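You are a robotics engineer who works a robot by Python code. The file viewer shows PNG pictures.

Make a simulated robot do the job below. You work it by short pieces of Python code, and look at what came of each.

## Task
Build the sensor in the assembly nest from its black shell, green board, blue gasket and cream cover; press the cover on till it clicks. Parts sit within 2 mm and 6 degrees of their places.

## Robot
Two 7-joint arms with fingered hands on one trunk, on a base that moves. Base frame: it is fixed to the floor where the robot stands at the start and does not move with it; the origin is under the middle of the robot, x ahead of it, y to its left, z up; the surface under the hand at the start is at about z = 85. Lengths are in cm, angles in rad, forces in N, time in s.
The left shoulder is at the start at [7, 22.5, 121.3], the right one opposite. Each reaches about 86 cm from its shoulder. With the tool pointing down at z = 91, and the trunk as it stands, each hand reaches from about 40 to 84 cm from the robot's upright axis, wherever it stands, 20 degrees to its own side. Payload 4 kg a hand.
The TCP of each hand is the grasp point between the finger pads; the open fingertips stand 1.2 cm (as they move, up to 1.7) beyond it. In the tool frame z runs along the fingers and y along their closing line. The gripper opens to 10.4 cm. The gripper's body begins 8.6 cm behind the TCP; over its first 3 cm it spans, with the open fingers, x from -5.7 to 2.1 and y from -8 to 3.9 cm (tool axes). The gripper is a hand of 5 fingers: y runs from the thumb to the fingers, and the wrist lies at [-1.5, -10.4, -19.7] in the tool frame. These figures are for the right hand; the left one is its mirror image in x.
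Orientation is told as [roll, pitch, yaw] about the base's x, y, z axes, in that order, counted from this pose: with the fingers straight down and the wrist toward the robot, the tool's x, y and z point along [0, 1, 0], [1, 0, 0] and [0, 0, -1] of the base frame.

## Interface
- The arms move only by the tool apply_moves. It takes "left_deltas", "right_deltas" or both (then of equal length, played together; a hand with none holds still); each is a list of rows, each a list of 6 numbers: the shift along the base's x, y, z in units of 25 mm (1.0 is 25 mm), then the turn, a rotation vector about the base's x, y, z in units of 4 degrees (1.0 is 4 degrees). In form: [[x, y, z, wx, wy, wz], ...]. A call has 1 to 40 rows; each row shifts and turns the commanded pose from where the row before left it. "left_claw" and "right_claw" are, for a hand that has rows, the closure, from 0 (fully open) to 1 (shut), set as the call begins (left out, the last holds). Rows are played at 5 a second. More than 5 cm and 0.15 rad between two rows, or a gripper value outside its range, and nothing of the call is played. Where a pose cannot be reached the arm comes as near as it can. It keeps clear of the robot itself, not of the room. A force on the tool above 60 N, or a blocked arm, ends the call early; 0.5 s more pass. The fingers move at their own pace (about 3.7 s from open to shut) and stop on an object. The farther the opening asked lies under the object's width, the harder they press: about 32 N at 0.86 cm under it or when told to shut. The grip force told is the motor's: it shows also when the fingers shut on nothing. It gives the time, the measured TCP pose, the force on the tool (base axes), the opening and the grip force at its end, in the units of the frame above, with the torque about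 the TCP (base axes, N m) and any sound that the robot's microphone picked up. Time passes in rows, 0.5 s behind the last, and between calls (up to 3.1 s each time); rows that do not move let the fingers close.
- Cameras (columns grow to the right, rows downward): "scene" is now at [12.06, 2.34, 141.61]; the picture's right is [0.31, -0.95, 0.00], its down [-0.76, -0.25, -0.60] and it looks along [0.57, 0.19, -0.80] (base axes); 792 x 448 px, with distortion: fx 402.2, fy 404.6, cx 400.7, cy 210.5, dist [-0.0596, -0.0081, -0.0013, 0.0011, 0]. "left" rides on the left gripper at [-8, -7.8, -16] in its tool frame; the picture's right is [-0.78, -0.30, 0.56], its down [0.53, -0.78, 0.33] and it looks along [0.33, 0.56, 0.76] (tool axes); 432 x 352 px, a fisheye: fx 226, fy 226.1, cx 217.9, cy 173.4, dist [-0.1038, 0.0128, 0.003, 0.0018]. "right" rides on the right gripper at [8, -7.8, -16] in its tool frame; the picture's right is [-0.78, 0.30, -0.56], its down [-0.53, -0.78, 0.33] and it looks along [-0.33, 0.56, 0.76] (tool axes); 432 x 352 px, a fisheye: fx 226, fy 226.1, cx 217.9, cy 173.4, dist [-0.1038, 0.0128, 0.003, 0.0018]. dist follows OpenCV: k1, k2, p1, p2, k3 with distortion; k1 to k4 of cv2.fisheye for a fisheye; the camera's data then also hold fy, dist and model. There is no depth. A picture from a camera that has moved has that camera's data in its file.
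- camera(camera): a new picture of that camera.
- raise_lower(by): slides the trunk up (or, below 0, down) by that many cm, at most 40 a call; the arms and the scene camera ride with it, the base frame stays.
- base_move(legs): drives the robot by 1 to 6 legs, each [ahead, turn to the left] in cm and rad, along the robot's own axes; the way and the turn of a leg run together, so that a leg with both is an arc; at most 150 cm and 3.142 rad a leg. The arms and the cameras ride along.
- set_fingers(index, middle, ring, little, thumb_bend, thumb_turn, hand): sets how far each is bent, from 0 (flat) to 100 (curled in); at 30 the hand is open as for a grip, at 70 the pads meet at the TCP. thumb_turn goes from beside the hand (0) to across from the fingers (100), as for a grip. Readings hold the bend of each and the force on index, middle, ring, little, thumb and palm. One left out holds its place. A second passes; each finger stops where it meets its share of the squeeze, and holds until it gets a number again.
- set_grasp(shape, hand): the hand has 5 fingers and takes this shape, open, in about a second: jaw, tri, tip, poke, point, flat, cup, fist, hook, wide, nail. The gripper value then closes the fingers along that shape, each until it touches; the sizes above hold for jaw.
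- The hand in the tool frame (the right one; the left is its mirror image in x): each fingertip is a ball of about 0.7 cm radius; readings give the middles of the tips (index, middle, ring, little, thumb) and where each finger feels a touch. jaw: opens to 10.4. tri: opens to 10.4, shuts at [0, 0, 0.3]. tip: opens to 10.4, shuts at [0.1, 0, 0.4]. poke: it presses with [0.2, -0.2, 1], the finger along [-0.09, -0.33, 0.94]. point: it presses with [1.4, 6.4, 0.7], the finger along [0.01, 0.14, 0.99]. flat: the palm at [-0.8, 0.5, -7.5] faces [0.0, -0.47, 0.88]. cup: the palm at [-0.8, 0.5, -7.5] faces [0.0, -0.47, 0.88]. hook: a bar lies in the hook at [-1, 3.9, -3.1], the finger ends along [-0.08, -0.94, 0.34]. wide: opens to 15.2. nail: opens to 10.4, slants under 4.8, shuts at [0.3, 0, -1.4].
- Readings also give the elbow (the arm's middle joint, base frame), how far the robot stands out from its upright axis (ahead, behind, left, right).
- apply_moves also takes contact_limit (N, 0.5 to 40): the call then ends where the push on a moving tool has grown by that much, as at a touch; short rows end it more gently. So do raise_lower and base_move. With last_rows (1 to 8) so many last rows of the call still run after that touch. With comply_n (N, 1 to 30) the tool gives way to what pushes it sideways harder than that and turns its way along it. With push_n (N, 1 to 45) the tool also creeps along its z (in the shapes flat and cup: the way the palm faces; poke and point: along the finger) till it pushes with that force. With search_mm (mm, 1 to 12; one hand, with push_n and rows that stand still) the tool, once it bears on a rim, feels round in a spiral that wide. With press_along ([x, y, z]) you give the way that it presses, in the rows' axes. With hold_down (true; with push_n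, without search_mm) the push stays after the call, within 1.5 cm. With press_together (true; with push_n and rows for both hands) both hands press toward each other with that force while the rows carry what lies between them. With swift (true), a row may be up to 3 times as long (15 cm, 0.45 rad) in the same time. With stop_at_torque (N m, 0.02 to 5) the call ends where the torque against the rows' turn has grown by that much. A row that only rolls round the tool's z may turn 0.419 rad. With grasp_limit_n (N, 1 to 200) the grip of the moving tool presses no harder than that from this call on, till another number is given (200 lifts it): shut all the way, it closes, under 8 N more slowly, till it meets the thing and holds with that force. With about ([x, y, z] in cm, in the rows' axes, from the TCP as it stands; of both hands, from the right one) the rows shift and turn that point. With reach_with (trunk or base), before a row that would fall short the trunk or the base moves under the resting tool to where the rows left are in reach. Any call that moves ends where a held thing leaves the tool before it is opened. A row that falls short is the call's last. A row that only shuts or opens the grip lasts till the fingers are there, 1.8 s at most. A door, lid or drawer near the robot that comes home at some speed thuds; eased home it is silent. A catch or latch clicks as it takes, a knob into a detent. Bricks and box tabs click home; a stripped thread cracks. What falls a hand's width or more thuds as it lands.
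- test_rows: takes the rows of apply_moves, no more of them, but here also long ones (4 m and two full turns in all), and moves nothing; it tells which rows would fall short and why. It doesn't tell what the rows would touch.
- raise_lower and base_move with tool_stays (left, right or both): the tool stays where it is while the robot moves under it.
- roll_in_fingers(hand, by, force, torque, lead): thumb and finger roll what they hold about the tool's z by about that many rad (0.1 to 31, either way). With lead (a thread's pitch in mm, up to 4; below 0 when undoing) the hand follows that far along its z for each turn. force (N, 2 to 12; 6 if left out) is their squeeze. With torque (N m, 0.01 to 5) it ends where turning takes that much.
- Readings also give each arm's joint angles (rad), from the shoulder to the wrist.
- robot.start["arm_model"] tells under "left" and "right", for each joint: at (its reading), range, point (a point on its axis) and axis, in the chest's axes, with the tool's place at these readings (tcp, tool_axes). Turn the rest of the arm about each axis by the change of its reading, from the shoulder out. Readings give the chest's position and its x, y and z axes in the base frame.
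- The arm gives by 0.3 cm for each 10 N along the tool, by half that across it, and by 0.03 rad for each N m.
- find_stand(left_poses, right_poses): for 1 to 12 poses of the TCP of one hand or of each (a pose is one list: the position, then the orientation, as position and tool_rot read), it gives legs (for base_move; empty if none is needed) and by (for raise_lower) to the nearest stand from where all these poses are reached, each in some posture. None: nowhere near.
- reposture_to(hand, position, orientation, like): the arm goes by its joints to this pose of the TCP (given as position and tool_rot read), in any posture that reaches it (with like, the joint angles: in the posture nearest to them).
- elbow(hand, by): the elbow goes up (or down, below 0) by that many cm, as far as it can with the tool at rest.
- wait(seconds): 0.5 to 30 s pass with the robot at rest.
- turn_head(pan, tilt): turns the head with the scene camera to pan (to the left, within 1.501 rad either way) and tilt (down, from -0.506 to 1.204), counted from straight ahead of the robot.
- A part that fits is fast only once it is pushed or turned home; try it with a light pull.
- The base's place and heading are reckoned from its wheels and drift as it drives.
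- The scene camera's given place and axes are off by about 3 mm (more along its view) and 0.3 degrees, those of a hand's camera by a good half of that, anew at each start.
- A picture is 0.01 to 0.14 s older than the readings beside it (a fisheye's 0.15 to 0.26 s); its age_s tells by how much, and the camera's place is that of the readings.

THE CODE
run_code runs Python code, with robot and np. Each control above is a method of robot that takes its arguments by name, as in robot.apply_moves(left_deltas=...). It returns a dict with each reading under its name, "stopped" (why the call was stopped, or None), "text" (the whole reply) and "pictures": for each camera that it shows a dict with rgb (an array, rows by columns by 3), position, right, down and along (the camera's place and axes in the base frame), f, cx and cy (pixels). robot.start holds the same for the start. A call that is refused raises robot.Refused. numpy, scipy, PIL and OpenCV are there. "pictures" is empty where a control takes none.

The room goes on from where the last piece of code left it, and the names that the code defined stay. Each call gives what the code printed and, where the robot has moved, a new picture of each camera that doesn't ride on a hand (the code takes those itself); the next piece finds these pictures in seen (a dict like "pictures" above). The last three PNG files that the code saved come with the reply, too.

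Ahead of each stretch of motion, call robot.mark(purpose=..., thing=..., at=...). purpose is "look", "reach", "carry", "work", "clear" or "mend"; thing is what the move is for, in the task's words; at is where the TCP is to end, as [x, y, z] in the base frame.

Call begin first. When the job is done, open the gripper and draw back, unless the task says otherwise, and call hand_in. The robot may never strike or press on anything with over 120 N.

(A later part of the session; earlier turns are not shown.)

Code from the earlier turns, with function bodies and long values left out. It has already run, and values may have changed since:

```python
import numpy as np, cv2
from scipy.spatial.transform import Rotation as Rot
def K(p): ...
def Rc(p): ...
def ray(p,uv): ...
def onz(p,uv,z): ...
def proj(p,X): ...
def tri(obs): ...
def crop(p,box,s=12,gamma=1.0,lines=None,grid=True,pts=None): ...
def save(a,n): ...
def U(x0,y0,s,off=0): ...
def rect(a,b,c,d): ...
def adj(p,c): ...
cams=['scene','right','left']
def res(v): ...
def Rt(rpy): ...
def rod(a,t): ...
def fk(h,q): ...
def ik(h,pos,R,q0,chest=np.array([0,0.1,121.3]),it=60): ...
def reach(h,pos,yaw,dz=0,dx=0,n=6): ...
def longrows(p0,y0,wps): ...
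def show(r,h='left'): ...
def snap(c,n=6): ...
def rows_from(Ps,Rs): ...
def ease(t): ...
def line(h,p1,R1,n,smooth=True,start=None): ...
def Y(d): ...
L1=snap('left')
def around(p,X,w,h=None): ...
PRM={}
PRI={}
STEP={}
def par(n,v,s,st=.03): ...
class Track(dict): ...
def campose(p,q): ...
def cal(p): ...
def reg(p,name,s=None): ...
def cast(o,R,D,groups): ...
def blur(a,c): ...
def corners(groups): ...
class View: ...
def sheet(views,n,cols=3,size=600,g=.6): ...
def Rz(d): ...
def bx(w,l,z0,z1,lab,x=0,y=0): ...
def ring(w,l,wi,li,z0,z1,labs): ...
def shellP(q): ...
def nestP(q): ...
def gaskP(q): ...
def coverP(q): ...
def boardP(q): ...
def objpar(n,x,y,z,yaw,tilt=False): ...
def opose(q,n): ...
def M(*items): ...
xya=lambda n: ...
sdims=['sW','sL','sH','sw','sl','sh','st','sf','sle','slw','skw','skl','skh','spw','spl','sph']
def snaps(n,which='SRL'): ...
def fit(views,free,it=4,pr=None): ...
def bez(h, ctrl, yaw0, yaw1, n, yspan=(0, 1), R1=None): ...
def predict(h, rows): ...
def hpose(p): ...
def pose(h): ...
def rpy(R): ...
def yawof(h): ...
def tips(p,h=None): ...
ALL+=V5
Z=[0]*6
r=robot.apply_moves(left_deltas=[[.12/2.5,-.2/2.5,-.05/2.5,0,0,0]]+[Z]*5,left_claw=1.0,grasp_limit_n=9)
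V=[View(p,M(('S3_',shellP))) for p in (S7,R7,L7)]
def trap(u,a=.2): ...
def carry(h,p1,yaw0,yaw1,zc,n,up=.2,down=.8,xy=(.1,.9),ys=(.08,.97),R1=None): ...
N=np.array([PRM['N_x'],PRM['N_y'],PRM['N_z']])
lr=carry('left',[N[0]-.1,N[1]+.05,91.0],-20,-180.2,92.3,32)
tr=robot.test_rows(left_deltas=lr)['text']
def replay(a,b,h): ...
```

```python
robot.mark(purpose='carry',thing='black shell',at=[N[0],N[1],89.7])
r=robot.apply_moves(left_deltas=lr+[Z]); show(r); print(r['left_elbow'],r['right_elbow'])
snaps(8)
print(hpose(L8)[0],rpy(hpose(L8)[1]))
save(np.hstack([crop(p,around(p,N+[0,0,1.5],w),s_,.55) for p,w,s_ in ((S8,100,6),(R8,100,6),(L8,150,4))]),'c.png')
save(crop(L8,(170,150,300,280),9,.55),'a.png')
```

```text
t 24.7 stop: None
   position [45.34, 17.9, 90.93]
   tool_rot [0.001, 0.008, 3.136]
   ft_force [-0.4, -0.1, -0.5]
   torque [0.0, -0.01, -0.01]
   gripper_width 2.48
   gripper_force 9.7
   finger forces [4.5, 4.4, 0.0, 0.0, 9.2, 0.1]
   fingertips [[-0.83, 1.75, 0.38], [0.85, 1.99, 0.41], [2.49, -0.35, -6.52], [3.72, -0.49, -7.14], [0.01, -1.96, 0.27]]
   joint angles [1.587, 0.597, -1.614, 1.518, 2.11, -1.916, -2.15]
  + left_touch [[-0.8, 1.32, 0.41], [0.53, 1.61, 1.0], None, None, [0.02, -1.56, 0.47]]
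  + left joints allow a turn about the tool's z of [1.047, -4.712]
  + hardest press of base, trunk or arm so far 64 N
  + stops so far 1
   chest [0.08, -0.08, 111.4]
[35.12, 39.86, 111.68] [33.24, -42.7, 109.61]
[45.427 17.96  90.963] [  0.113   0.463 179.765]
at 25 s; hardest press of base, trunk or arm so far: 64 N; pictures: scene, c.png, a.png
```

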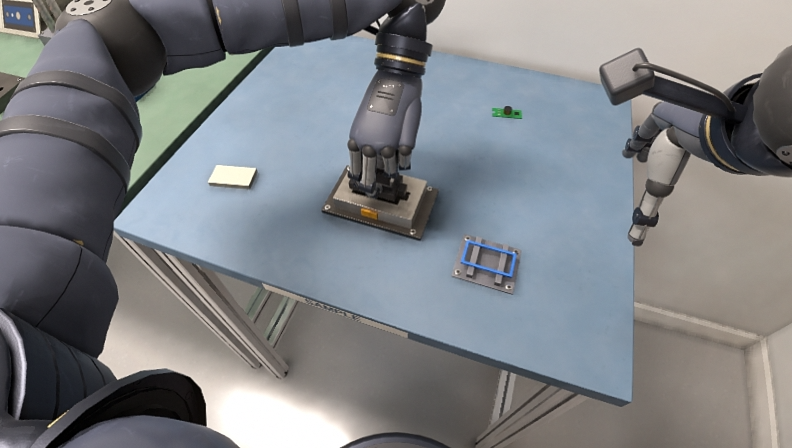

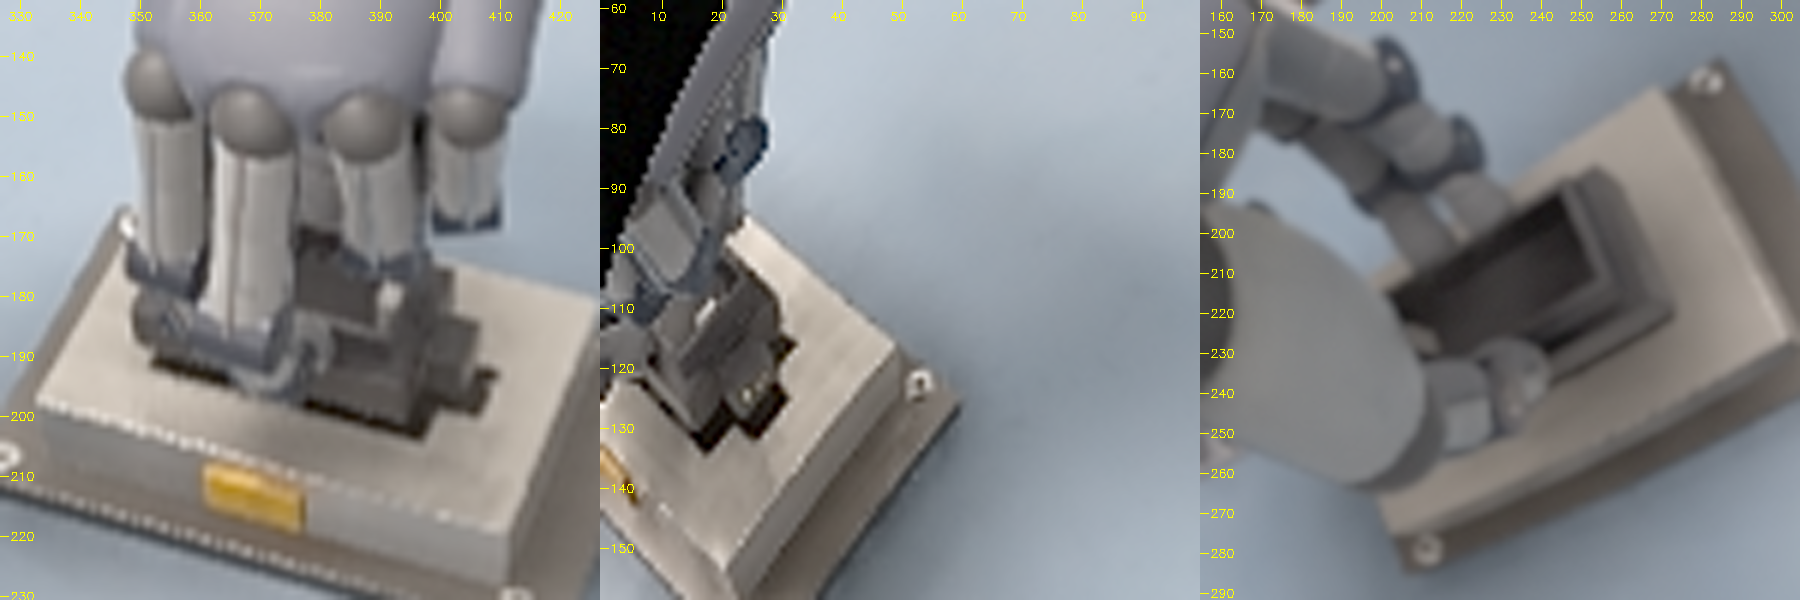

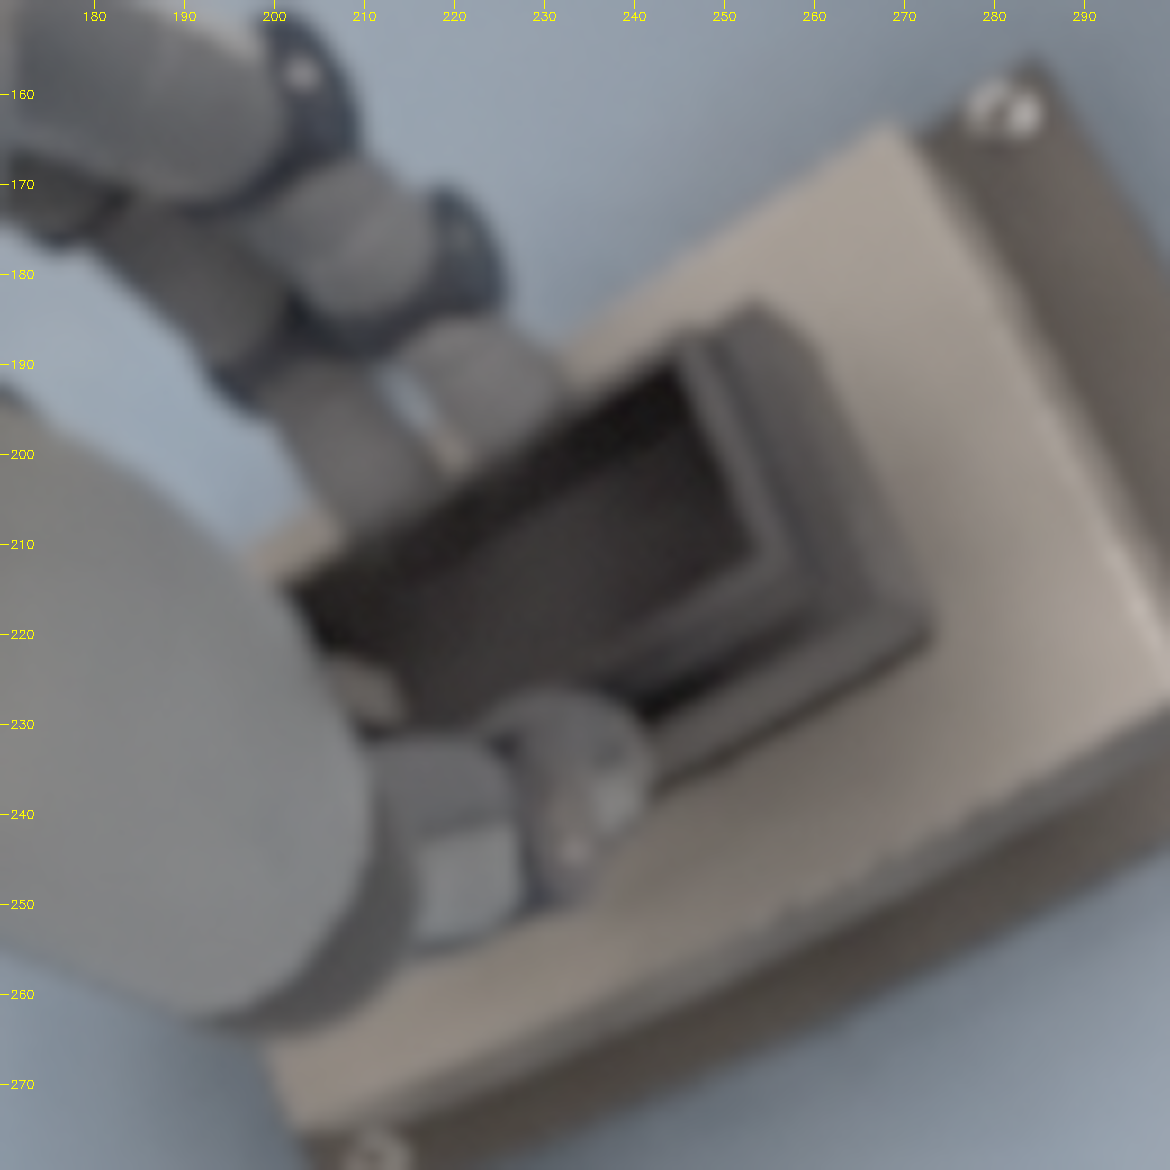

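```python
objpar('S8_',N[0],N[1],88.65,180,tilt=True)
exL=[[(140,120),(205,140),(212,165),(228,170),(236,194),(222,201),(219,203),(209,209),(196,211),(203,217),(210,228),(222,228),(228,223),(239,224),(245,233),(243,243),(235,253),(216,259),(204,268),(140,270)]]
exS=[[(340,100),(420,100),(420,150),(413,172),(400,172),(399,179),(387,179),(377,178),(378,182),(384,186),(383,194),(376,199),(364,198),(361,193),(351,189),(346,178),(345,165)]]
exR=[[(0,40),(32,40),(31,88),(24,96),(23,105),(16,110),(13,118),(5,121),(0,124)]]
m8=M(('N_',nestP),('S8_',shellP))
V8=[View(S8,m8,ex=exS),View(R8,m8,ex=exR),View(L8,m8,ex=exL)]
six=lambda n:[n+k for k in 'xyzarp']
ims=lambda V:[v.p['id']+k for v in V for k in('_a','_b')]
fit(V8,six('S8_')+ims(V8),14,pr=six('S8_')+ims(V8))
V8s=[View(v.p,m8,ex=e,roi=M(('S8_',shellP))) for v,e in zip(V8,(exS,exR,exL))]
sheet(V8+V8s,'a.png',g=.55)
```

```text
S8_x=45.646(0.022), S8_y=18.115(0.022), S8_z=88.621(0.027), S8_a=179.186(0.330), S8_r=0.262(0.498), S8_p=3.533(0.830), iS8_a=0.000(0.000), iS8_b=-0.000(0.000), iR8_a=-0.003(0.000), iR8_b=-0.004(0.000), iL8_a=0.006(0.000), iL8_b=0.005(0.000) | last step 0.21
at 25 s; hardest press of base, trunk or arm so far: 64 N; pictures: a.png
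```

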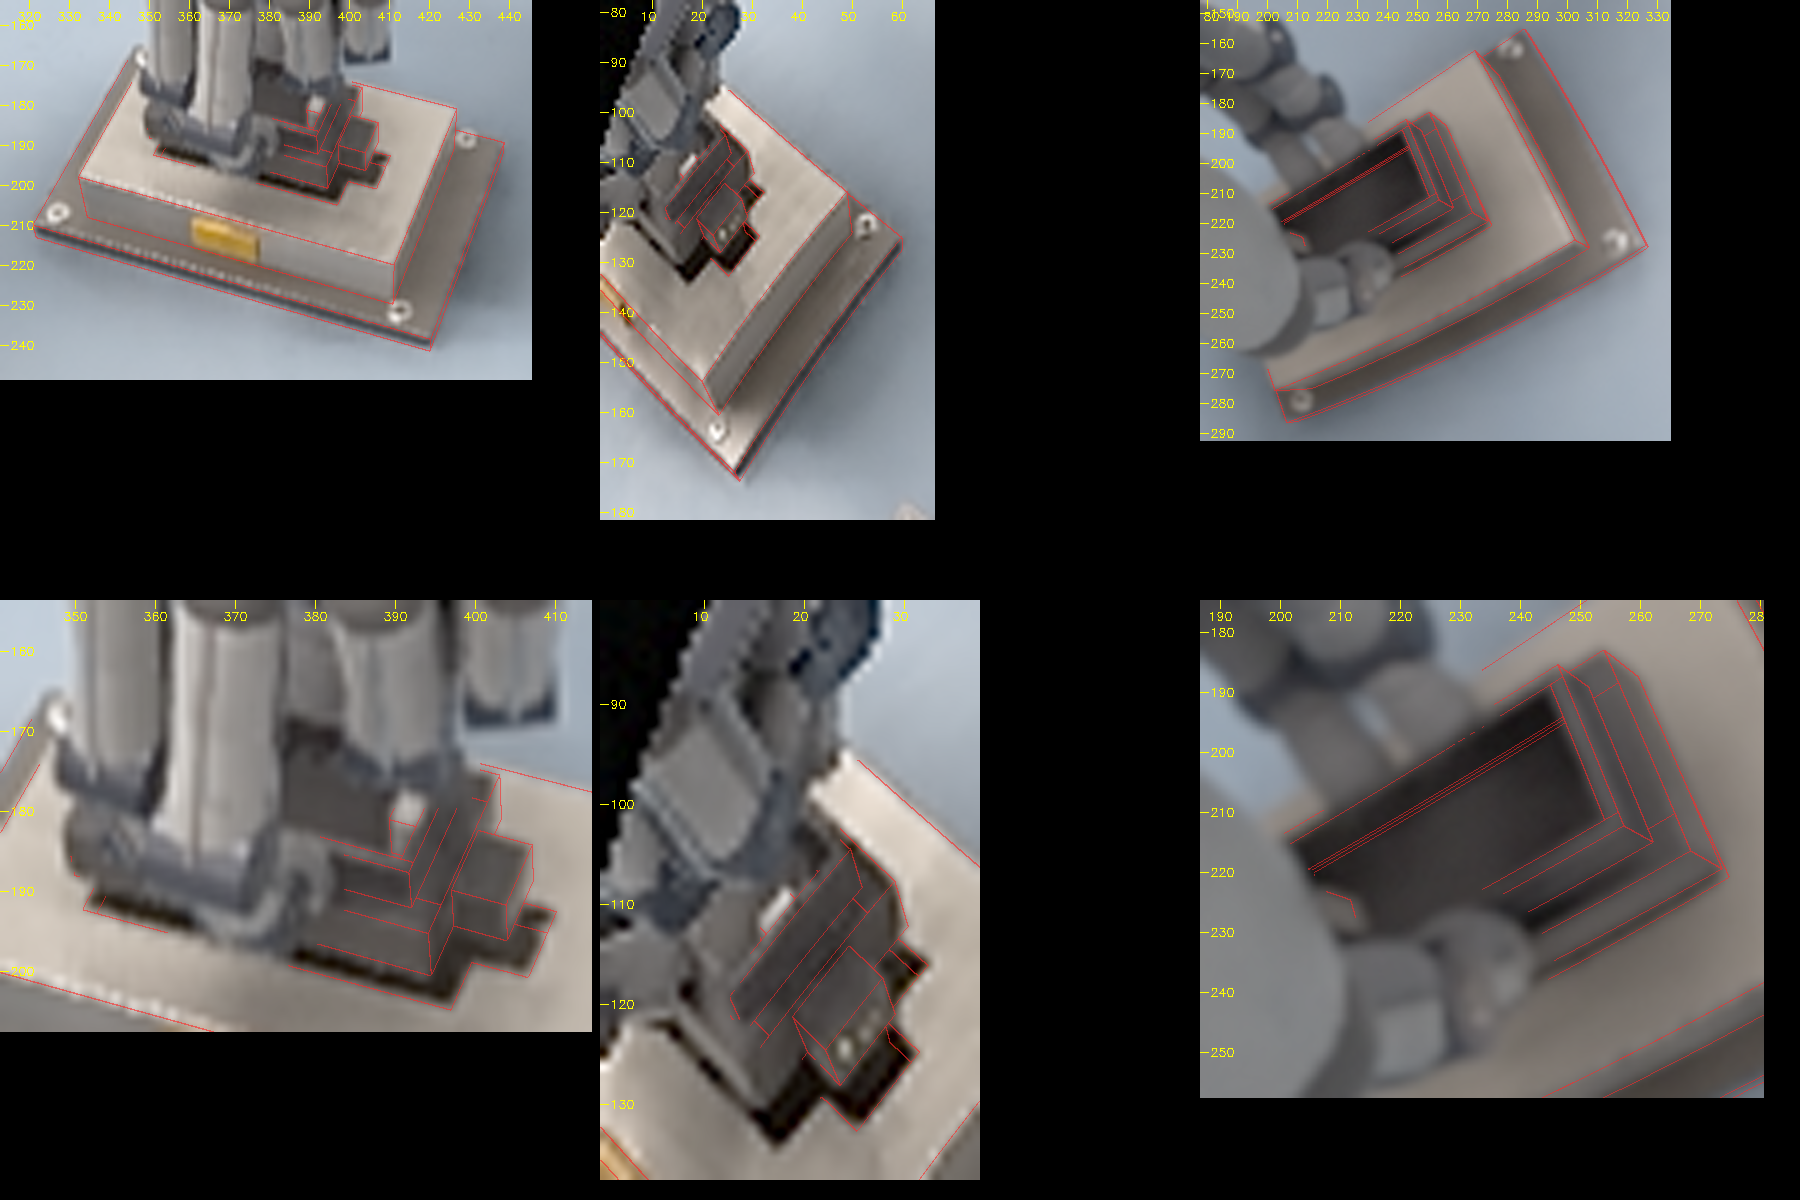

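```python
par('Wx',0,.1);par('Wy',0,.1);par('Wa',0,.002,.0008)
def campose(p,q):
    c=np.array([q[f"{p['cam']}{i}"] for i in range(6)]); R=Rc(p)
    o=np.array(p['position'])+R@c[:3]; R=R@Rot.from_rotvec(c[3:]).as_matrix()
    if 'id' in p:
        R=R@Rot.from_rotvec([q[p['id']+'_a'],q[p['id']+'_b'],0]).as_matrix()
        if int(p['id'][2:])<4:   # pictures from before the bump
            Wr=Rot.from_rotvec([0,0,q['Wa']]).as_matrix(); o=Wr@o+[q['Wx'],q['Wy'],0]; R=Wr@R
    return o,R
for v in ALL:
    q=Track(PRM); v.model(q); campose(v.p,q); v.names=sorted(q.used)
ALL+=V8
def fit(views,free,it=4,pr=None,mom=0.):
    free=[k for k in free if any(k in v.names for v in views)]; ix={k:i for i,k in enumerate(free)}; last=0
    for _ in range(it):
        H=np.diag([1/PRI[k][1]**2 for k in free]); g=np.array([(PRI[k][0]-PRM[k])/PRI[k][1]**2 for k in free])
        for v in views:
            n,h,gg=v.lin(ix); i=[ix[k] for k in n]; H[np.ix_(i,i)]+=h; g[i]+=gg
        d=np.linalg.solve(H,g)+(mom*last if _<it-2 else 0); last=d
        for k in free: PRM[k]+=d[ix[k]]
    sd=np.sqrt(np.diag(np.linalg.inv(H)))
    print(', '.join(f'{k}={PRM[k]:.{4 if STEP[k]<.01 else 3}f}({sd[ix[k]]:.3f})' for k in free if (k[0]!='i' if pr is None else k in pr)),'| last step',np.round(np.abs(d/[STEP[k] for k in free]).max(),2))
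camp=[f'{c}{i}' for c in cams for i in range(6)]+['Wx','Wy','Wa']
PRM['sf']=1.2;PRM['sle']=1.19;PRM['slw']=.05
FIX={'sf','sle','slw'}
for i in range(2): fit(ALL,[k for k in PRM if k not in FIX],9,pr=camp+six('S8_')+ims(V8)+xya('N_')+['N_z','zt'],mom=.7)
```

```text
scene0=-0.291(0.006), scene1=0.084(0.006), scene2=0.387(0.008), scene3=0.0000(0.000), scene4=-0.0043(0.000), scene5=-0.0008(0.000), right0=0.148(0.009), right1=0.052(0.008), right2=0.186(0.008), right3=0.0000(0.001), right4=0.0018(0.001), right5=0.0026(0.000), left0=0.045(0.007), left1=0.117(0.007), left2=-0.129(0.008), left3=0.0032(0.001), left4=0.0008(0.001), left5=0.0018(0.000), zt=85.051(0.008), N_x=45.575(0.006), N_y=17.736(0.008), N_a=0.028(0.030), N_z=87.972(0.006), iS8_a=0.0002(0.000), iS8_b=0.0003(0.000), iR8_a=-0.0024(0.001), iR8_b=-0.0026(0.001), iL8_a=0.0008(0.001), iL8_b=0.0016(0.001), S8_x=45.676(0.023), S8_y=18.073(0.021), S8_a=179.930(0.336), S8_z=88.575(0.028), S8_r=0.007(0.468), S8_p=3.472(0.822), Wx=0.026(0.007), Wy=-0.050(0.009), Wa=-0.0000(0.000) | last step 0.36
scene0=-0.283(0.006), scene1=0.078(0.006), scene2=0.403(0.008), scene3=-0.0004(0.000), scene4=-0.0043(0.000), scene5=-0.0015(0.000), right0=0.166(0.009), right1=0.048(0.008), right2=0.204(0.008), right3=0.0001(0.001), right4=0.0016(0.001), right5=0.0017(0.000), left0=0.036(0.007), left1=0.133(0.008), left2=-0.092(0.008), left3=0.0030(0.001), left4=0.0012(0.001), left5=-0.0002(0.000), zt=85.018(0.008), N_x=45.551(0.006), N_y=17.749(0.008), N_a=0.118(0.030), N_z=87.955(0.006), iS8_a=0.0001(0.000), iS8_b=-0.0001(0.000), iR8_a=-0.0020(0.001), iR8_b=-0.0033(0.001), iL8_a=0.0020(0.001), iL8_b=0.0016(0.001), S8_x=45.661(0.022), S8_y=18.080(0.021), S8_a=179.796(0.325), S8_z=88.585(0.024), S8_r=-0.130(0.451), S8_p=3.335(0.833), Wx=0.012(0.007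), Wy=-0.047(0.009), Wa=0.0008(0.000) | last step 0.44
at 25 s; hardest press of base, trunk or arm so far: 64 N; pictures: none, as the robot has not moved
```

```python
def hand_for(p,n,Rt_,tt):
    # hand pose that puts the held object n (as seen with hand picture p) at (Rt_,tt)
    ph,Rh=hpose(p); Ro,to=opose(PRM,n); D=Rt_@Ro.T; return np.array(tt)+D@(ph-to),D@Rh
N=np.array([PRM['N_x'],PRM['N_y'],PRM['N_z']]); Na=PRM['N_a']
Rs=Rz(180+Na)@Rot.from_euler('y',.5,degrees=True).as_matrix()
p1,R1_=hand_for(L8,'S8_',Rs,N+[0,.02,.25]); print(p1,rpy(R1_))
lr=line('left',p1,R1_,3)+[[0,0,-.15/2.5,0,0,0]]*7
r=robot.apply_moves(left_deltas=lr,contact_limit=3); show(r)
snaps(9); print(hpose(L9)[0],rpy(hpose(L9)[1]))
def follow(n0,n1,pa,pb):
    a,Ra_=hpose(pa); b,Rb=hpose(pb); Ro,to=opose(PRM,n0); D=Rb@Ra_.T; t=b+D@(to-a); e=Rot.from_matrix(D@Ro).as_euler('xyz',degrees=True)
    objpar(n1,*t,e[2]%360 if abs(e[2])>90 else e[2],tilt=True); PRM[n1+'r'],PRM[n1+'p']=e[:2]; print('expected',t,e)
follow('S8_','S9_',L8,L9)
m9=M(('N_',nestP),('S9_',shellP))
sheet([View(p,m9,roi=M(('S9_',shellP))) for p in (S9,R9,L9)],'a.png',g=.55)
```

```text
[45.436 17.653 90.592] [   0.244   -2.372 -179.92 ]
t 27.1 stop: stopped in row 10 (left hand): the force on the tool changed by as much as was asked; the commanded pose now lies on the row's line, as far along as the tool got
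   position [45.35, 17.52, 89.9]
   tool_rot [0.005, -0.04, 3.138]
   ft_force [0.1, -0.6, 0.1]
   torque [0.02, -0.01, 0.05]
   gripper_width 2.48
   gripper_force 8.9
   finger forces [4.5, 4.7, 0.1, 0.0, 9.7, 0.0]
   fingertips [[-0.92, 1.76, 0.41], [0.8, 1.91, 0.36], [2.49, -0.35, -6.52], [3.72, -0.49, -7.14], [-0.02, -2.08, 0.34]]
   joint angles [1.656, 0.559, -1.766, 1.47, 2.199, -1.861, -2.217]
  + left_touch [[-0.88, 1.34, 0.56], [0.5, 1.55, 1.0], None, None, [-0.03, -1.66, 0.35]]
  + left joints allow a turn about the tool's z of [1.047, -4.887]
  + hardest press of base, trunk or arm so far 64 N
  + stops so far 1
  + stopped in row 10 (left hand) the force on the tool changed by as much as was asked; the commanded pose now lies on the row's line, as far along as the tool got
   chest [0.01, 0.02, 111.37]
[45.35  17.675 89.907] [  0.252  -2.412 179.892]
expected [45.464 17.791 87.52 ] [  0.009   0.46  179.931]
at 27 s; hardest press of base, trunk or arm so far: 64 N; pictures: scene, a.png
```

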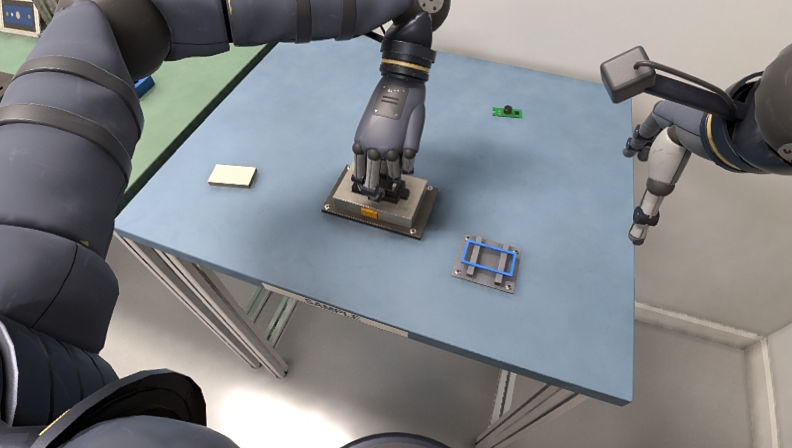

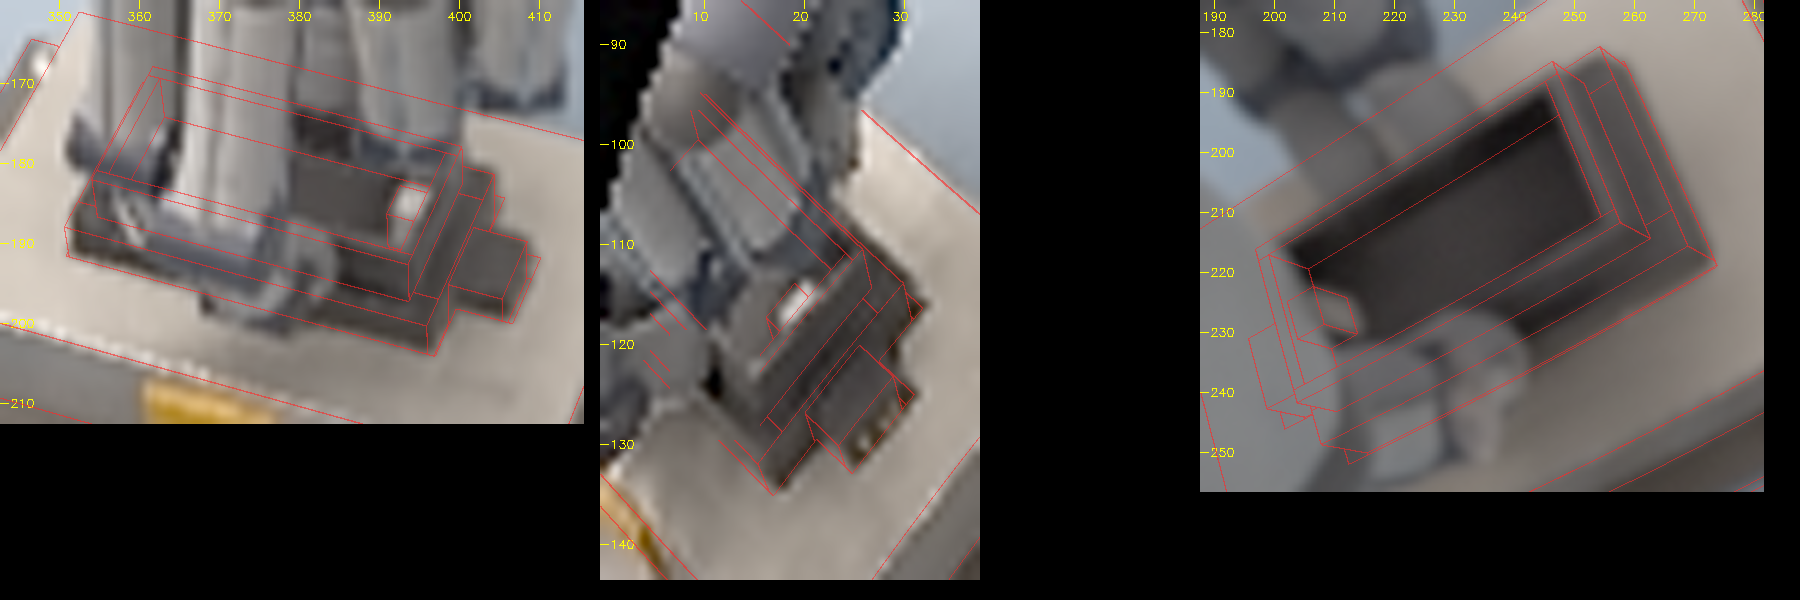

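```python
robot.mark(purpose='work',thing='black shell',at=[45.4,17.7,89.75])
r=robot.apply_moves(left_deltas=[Z]*3,push_n=4); show(r); t,R=pose('left'); print(t,rpy(R))
```

```text
t 27.9 stop: None
   position [45.33, 17.51, 89.86]
   tool_rot [0.005, -0.04, 3.138]
   ft_force [0.1, 1.0, 6.3]
   torque [-0.01, -0.03, 0.03]
   gripper_width 2.48
   gripper_force 8.8
   finger forces [4.8, 5.3, 0.0, 0.1, 11.4, 0.0]
   fingertips [[-0.92, 1.76, 0.41], [0.8, 1.91, 0.36], [2.49, -0.35, -6.52], [3.72, -0.49, -7.14], [-0.02, -2.08, 0.34]]
   joint angles [1.656, 0.56, -1.765, 1.471, 2.197, -1.859, -2.215]
  + left_mean force [0.65, 0.38, 2.22]
  + left_touch [[-0.98, 1.22, 0.47], [0.45, 1.63, 1.01], None, None, [0.06, -1.7, 0.5]]
  + right_mean force [-0.17, -0.24, 0.06]
  + left joints allow a turn about the tool's z of [1.047, -4.887]
  + hardest press of base, trunk or arm so far 64 N
  + stops so far 1
   chest [0.0, 0.01, 111.38]
[45.331 17.666 89.871] [  0.276  -2.346 179.915]
at 28 s; hardest press of base, trunk or arm so far: 64 N; pictures: scene
```

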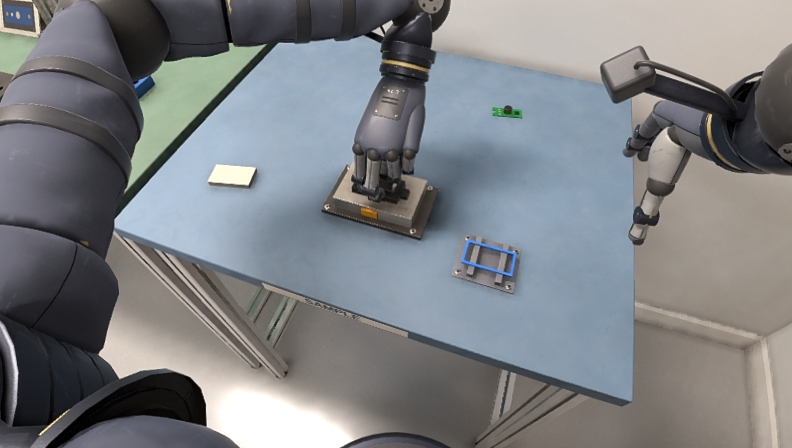

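```python
def claw(w): return float(np.clip(1-w/10.35,0,1))
robot.mark(purpose='clear',thing='black shell',at=[45.4,17.7,93.5])
r=robot.apply_moves(left_deltas=[[0,0,.06/2.5,0,0,0],Z,Z]+[[0,0,d/2.5,0,0,0] for d in(.4,1,1.3,.9)],left_claw=claw(5.0)); show(r)
robot.mark(purpose='reach',thing='green board',at=[71.3,3.6,86.4])
r=robot.set_grasp(shape='tip',hand='left'); show(r)
snaps(10)
Bp=np.array([PRM['B_x'],PRM['B_y'],PRM['zt']]); print(Bp,PRM['B_a'])
lr=carry('left',[Bp[0],Bp[1],88.6],-180,-75,93.5,22,down=.5,xy=(0,.95),ys=(0,.95))
print(np.abs(lr).max(0)); print(predict('left',lr)[::3]); print(robot.test_rows(left_deltas=lr+[[0,0,-1,0,0,0]])['text'])
objpar('SN_',N[0]-.05,N[1],87.46,180)
mN=M(('N_',nestP),('SN_',shellP))
sheet([View(p,mN,roi=M(('SN_',shellP))) for p in (S10,R10,L10)],'a.png',g=.55)
```

```text
t 30.5 stop: None
   position [45.24, 17.45, 93.36]
   tool_rot [0.005, -0.04, 3.138]
   ft_force [-0.3, 0.8, -1.1]
   torque [-0.02, 0.02, 0.0]
   gripper_width 5.03
   gripper_force 0.0
   finger forces [0.0, 0.0, 0.1, 0.1, 0.0, 0.1]
   fingertips [[-0.93, 3.21, 0.43], [0.91, 3.23, 0.4], [2.47, -0.7, -5.52], [3.64, -0.78, -6.25], [-0.08, -3.28, 0.25]]
   joint angles [1.7, 0.565, -1.723, 1.475, 2.239, -1.92, -2.18]
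  + left joints allow a turn about the tool's z of [1.047, -5.236]
  + hardest press of base, trunk or arm so far 64 N
  + stops so far 1
   chest [0.01, 0.02, 111.37]
t 31.4 stop: None
   position [45.21, 17.56, 93.24]
   tool_rot [0.007, -0.041, 3.138]
   ft_force [-0.4, 1.2, -0.5]
   torque [-0.01, 0.0, 0.03]
   gripper_width 9.19
   gripper_force 0.1
   finger forces [0.0, 0.1, 0.0, 0.0, 0.0, 0.0]
   fingertips [[-0.08, 5.78, 0.21], [0.87, -0.39, -4.29], [2.47, -0.7, -5.52], [3.64, -0.78, -6.25], [0.08, -5.85, 0.27]]
   joint angles [1.698, 0.565, -1.723, 1.473, 2.239, -1.92, -2.18]
  + hardest press of base, trunk or arm so far 64 N
  + stops so far 1
   chest [0.02, 0.02, 111.37]
[71.343  3.543 85.018] 11.222195392351429
[0.746 0.405 0.267 0.035 0.033 1.573]
[[ 35.551  38.841 114.673  -1.915   0.   ]
 [ 36.036  37.983 114.575  -1.86    0.   ]
 [ 36.956  36.183 114.276  -1.748   0.   ]
 [ 38.256  32.962 113.935  -1.633   0.   ]
 [ 39.393  28.796 113.349  -1.508   0.   ]
 [ 39.962  24.873 112.179  -1.348   0.   ]
 [ 40.055  22.534 111.111  -1.192   0.   ]
 [ 40.031  21.547 110.51   -1.17    0.   ]]
every row is in reach
left fingertips at the last pose, as now bent (base frame): [[72.7, -2.2, 86.0], [72.0, 4.0, 90.9], [73.5, 4.8, 91.7], [74.6, 5.2, 92.4], [69.7, 9.1, 86.0]]
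at 36 s; hardest press of base, trunk or arm so far: 64 N; pictures: scene, a.png
```

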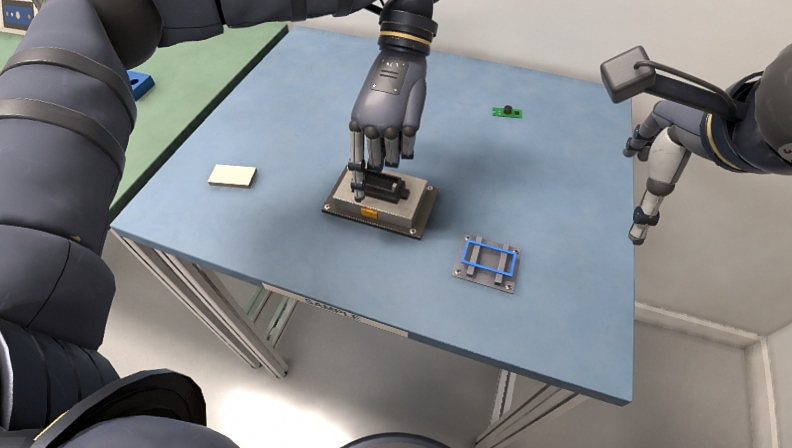

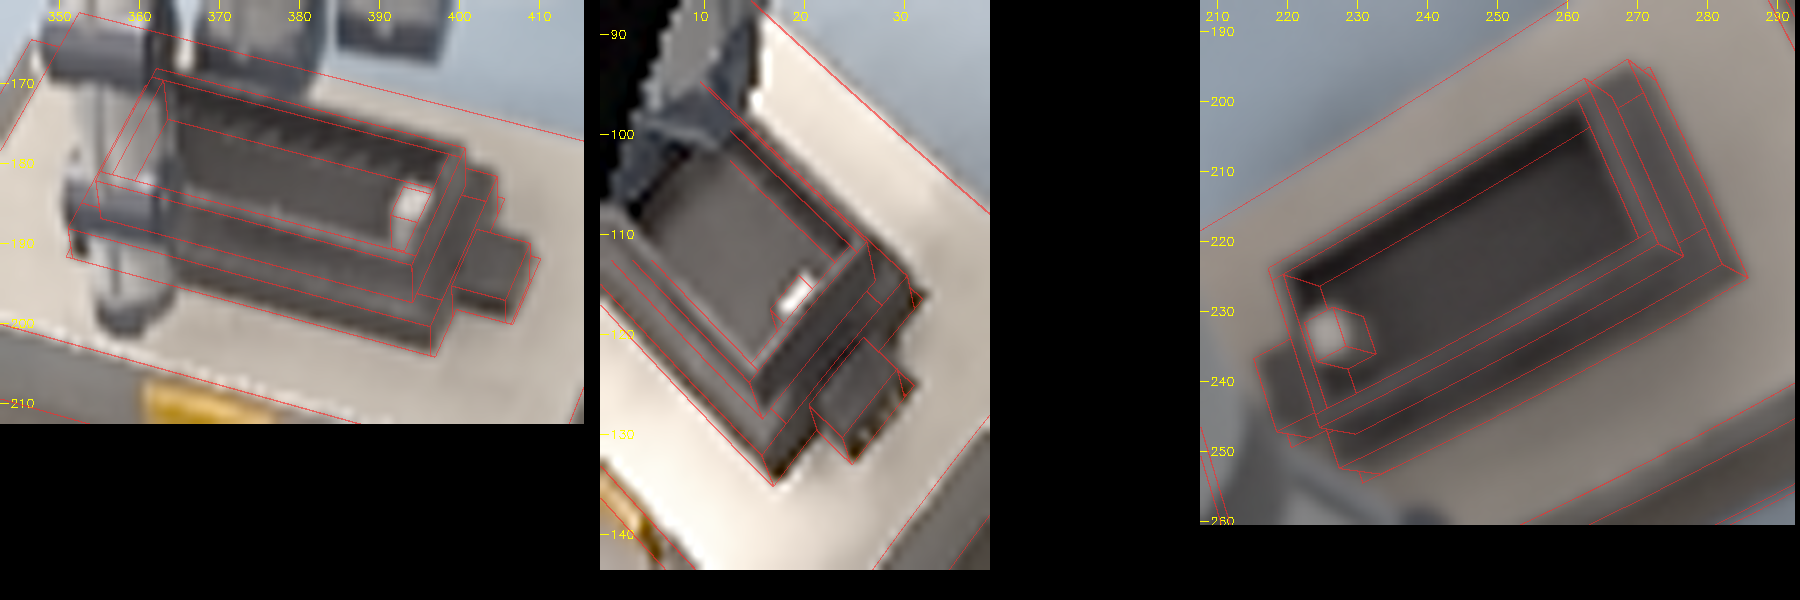

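```python
lr=carry('left',[Bp[0],Bp[1],88.2],-180,-74,93.4,22,down=.5,xy=(0,.95),ys=(0,.95))
r=robot.apply_moves(left_deltas=lr+[Z],left_claw=claw(2.6)); show(r); print(r['left_elbow'],r['right_elbow'])
snaps(11); print(hpose(L11)[0],rpy(hpose(L11)[1]))
sheet([View(p,mN,roi=M(('SN_',shellP))) for p in (S11,R11)]+[View(p,M(('B_',boardP))) for p in (S11,R11,L11)],'a.png',g=.55)
save(np.hstack([crop(cal(p),around(p,Bp+[0,0,2],w),s_,.6,pts=tips(L11)[[0,4]]) for p,w,s_ in ((S11,60,10),(R11,60,10),(L11,100,6))]),'c.png')
```

```text
t 42.8 stop: None
   position [71.45, 3.31, 88.28]
   tool_rot [-0.004, -0.003, -1.291]
   ft_force [0.4, 0.0, 0.2]
   torque [-0.03, -0.02, -0.01]
   gripper_width 2.3
   gripper_force 0.0
   finger forces [0.1, 0.0, 0.0, 0.0, 0.0, 0.1]
   fingertips [[0.05, 2.03, 0.42], [0.88, -0.37, -4.72], [2.47, -0.7, -5.52], [3.64, -0.78, -6.25], [0.0, -2.23, 0.33]]
   joint angles [1.543, 0.016, -1.721, 0.339, 2.285, -1.166, -1.124]
  + left joints allow a turn about the tool's z of [0.0, -2.269]
  + hardest press of base, trunk or arm so far 64 N
  + stops so far 1
   chest [0.02, 0.02, 111.35]
[39.96, 21.46, 110.03] [32.99, -43.1, 109.6]
[71.379  3.587 88.366] [ -0.293  -0.193 -73.911]
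at 43 s; hardest press of base, trunk or arm so far: 64 N; pictures: scene, a.png, c.png
```

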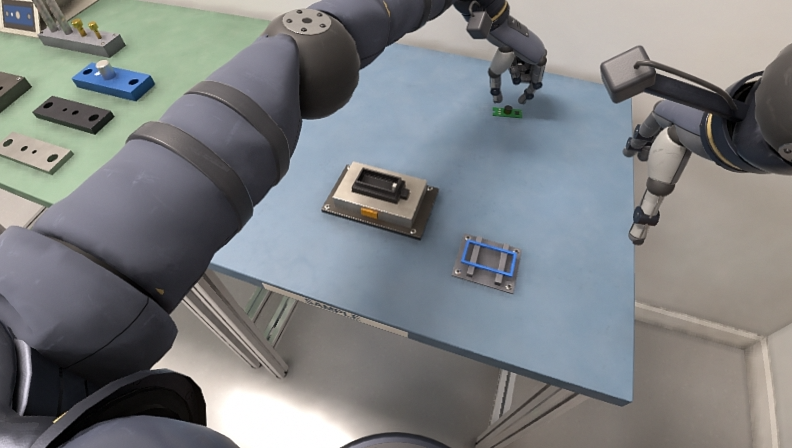

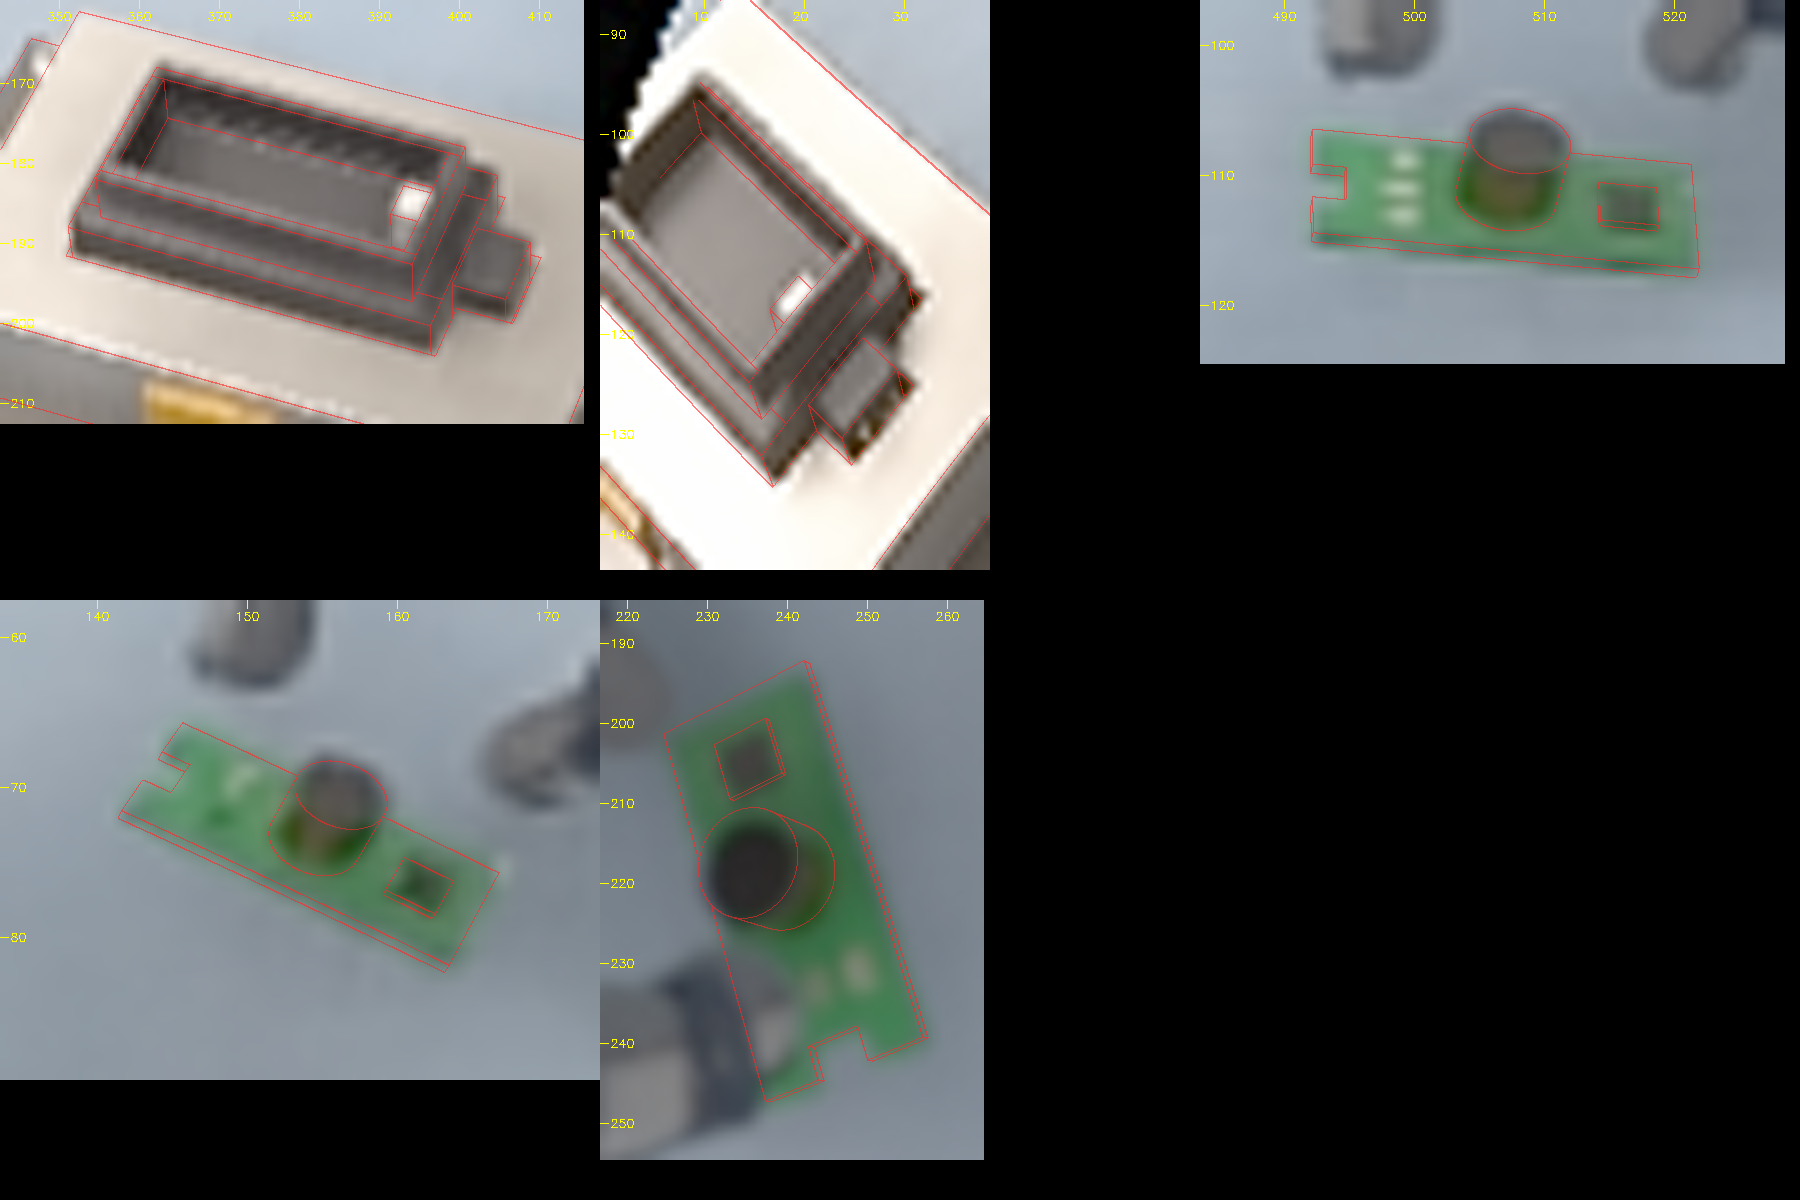

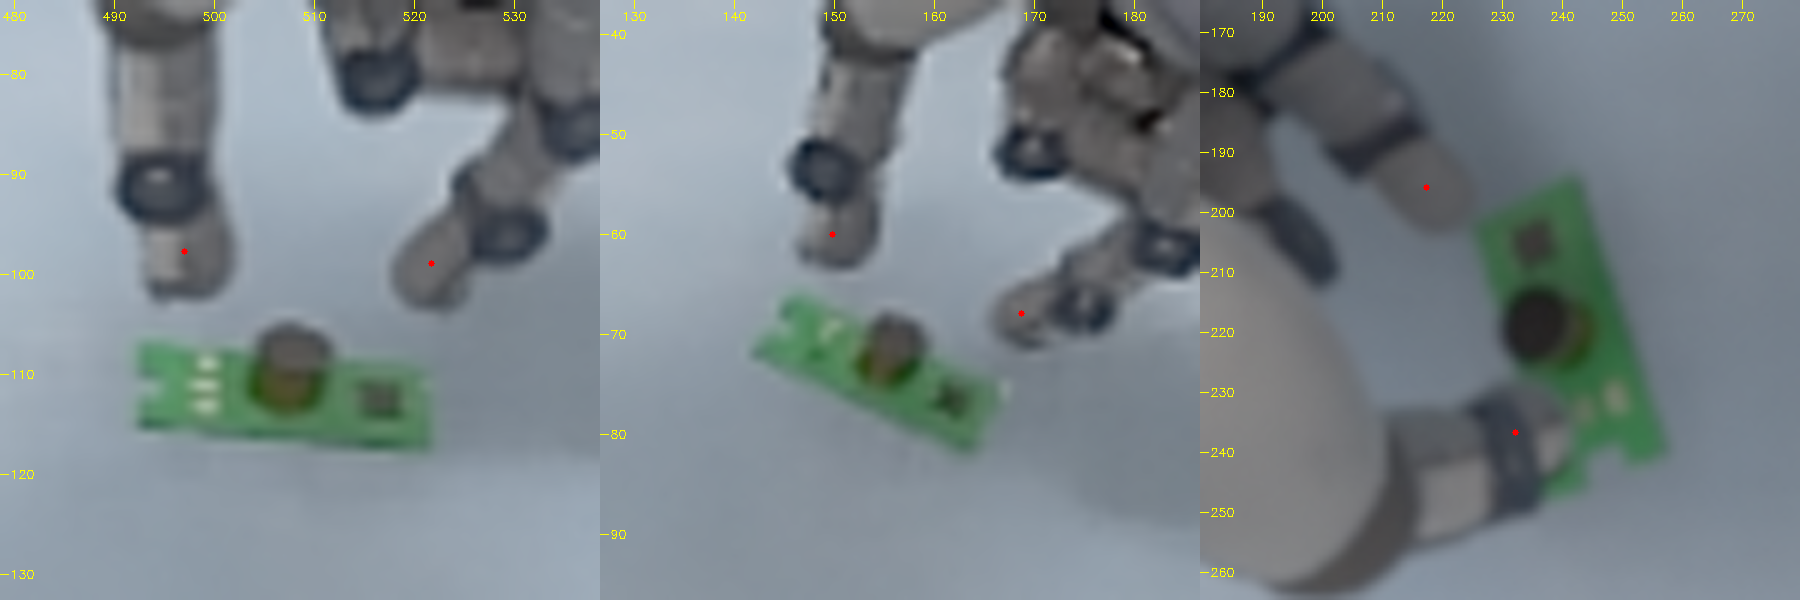

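```python
exL11=[[(190,200),(211,229),(224,229),(232,226),(239,229),(243,236),(241,244),(236,252),(216,258),(190,270)],(217,195,10)]
VB11=[View(S11,M(('B_',boardP)),ex=[(497,98,7),(522,99,6)]),View(R11,M(('B_',boardP)),ex=[(150,60,6),(169,68,6)]),View(L11,M(('B_',boardP)),ex=exL11)]
exL10=[[(100,150),(180,190),(205,215),(216,243),(235,252),(255,265),(260,290),(100,320)]]
VSN=[View(S11,mN),View(R11,mN),View(L10,mN,ex=exL10+[[(100,100),(222,140),(222,175),(180,195),(100,195)]])]
ALL+=VB11+VSN
bd=['bW','bL','bH','bR','bC','bY','bnw','bnl','bcy','bcw']
fit(ALL,[k for k in PRM if k not in FIX],9,pr=camp+xya('B_')+bd+ims(VB11)+xya('N_')+['N_z','zt']+xya('SN_')+['SN_z']+sdims,mom=.6)
sheet(VSN+VB11,'a.png',g=.55)
print(tips(L11)[[0,4]],tips(L11)[[0,4]].mean(0))
```

```text
scene0=-0.269(0.005), scene1=0.055(0.006), scene2=0.423(0.007), scene3=-0.0007(0.000), scene4=-0.0047(0.000), scene5=-0.0022(0.000), right0=0.178(0.008), right1=0.050(0.007), right2=0.211(0.007), right3=0.0005(0.001), right4=0.0006(0.001), right5=0.0012(0.000), left0=0.028(0.007), left1=0.118(0.007), left2=-0.079(0.008), left3=0.0024(0.001), left4=0.0011(0.001), left5=-0.0001(0.000), sW=3.515(0.010), sL=6.635(0.010), sH=1.246(0.015), sw=2.731(0.009), sl=5.736(0.011), sh=2.209(0.011), st=0.221(0.006), skw=1.337(0.020), skl=0.971(0.012), skh=1.037(0.020), spw=0.664(0.010), spl=0.531(0.010), sph=2.047(0.010), bW=2.186(0.018), bL=5.165(0.023), bH=0.156(0.016), bR=0.673(0.011), bC=1.126(0.021), bY=-0.004(0.015), bnw=0.705(0.038), bnl=0.485(0.028), bcy=-1.652(0.028), bcw=0.797(0.037), zt=85.022(0.008), N_x=45.548(0.005), N_y=17.760(0.007), N_a=0.157(0.027), N_z=87.947(0.005), B_x=71.316(0.013), B_y=3.570(0.012), B_a=11.475(0.210), Wx=0.017(0.006), Wy=-0.037(0.008), Wa=0.0008(0.000), SN_x=45.546(0.010), SN_y=17.758(0.010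), SN_a=179.317(0.162), SN_z=87.545(0.013), iS11_a=0.0003(0.000), iS11_b=-0.0001(0.000), iR11_a=-0.0010(0.001), iR11_b=-0.0029(0.001), iL11_a=0.0019(0.001), iL11_b=-0.0013(0.001) | last step 0.34
[[71.988  1.649 87.952]
 [70.76   5.728 88.028]] [71.374  3.689 87.99 ]
at 43 s; hardest press of base, trunk or arm so far: 64 N; pictures: a.png
```

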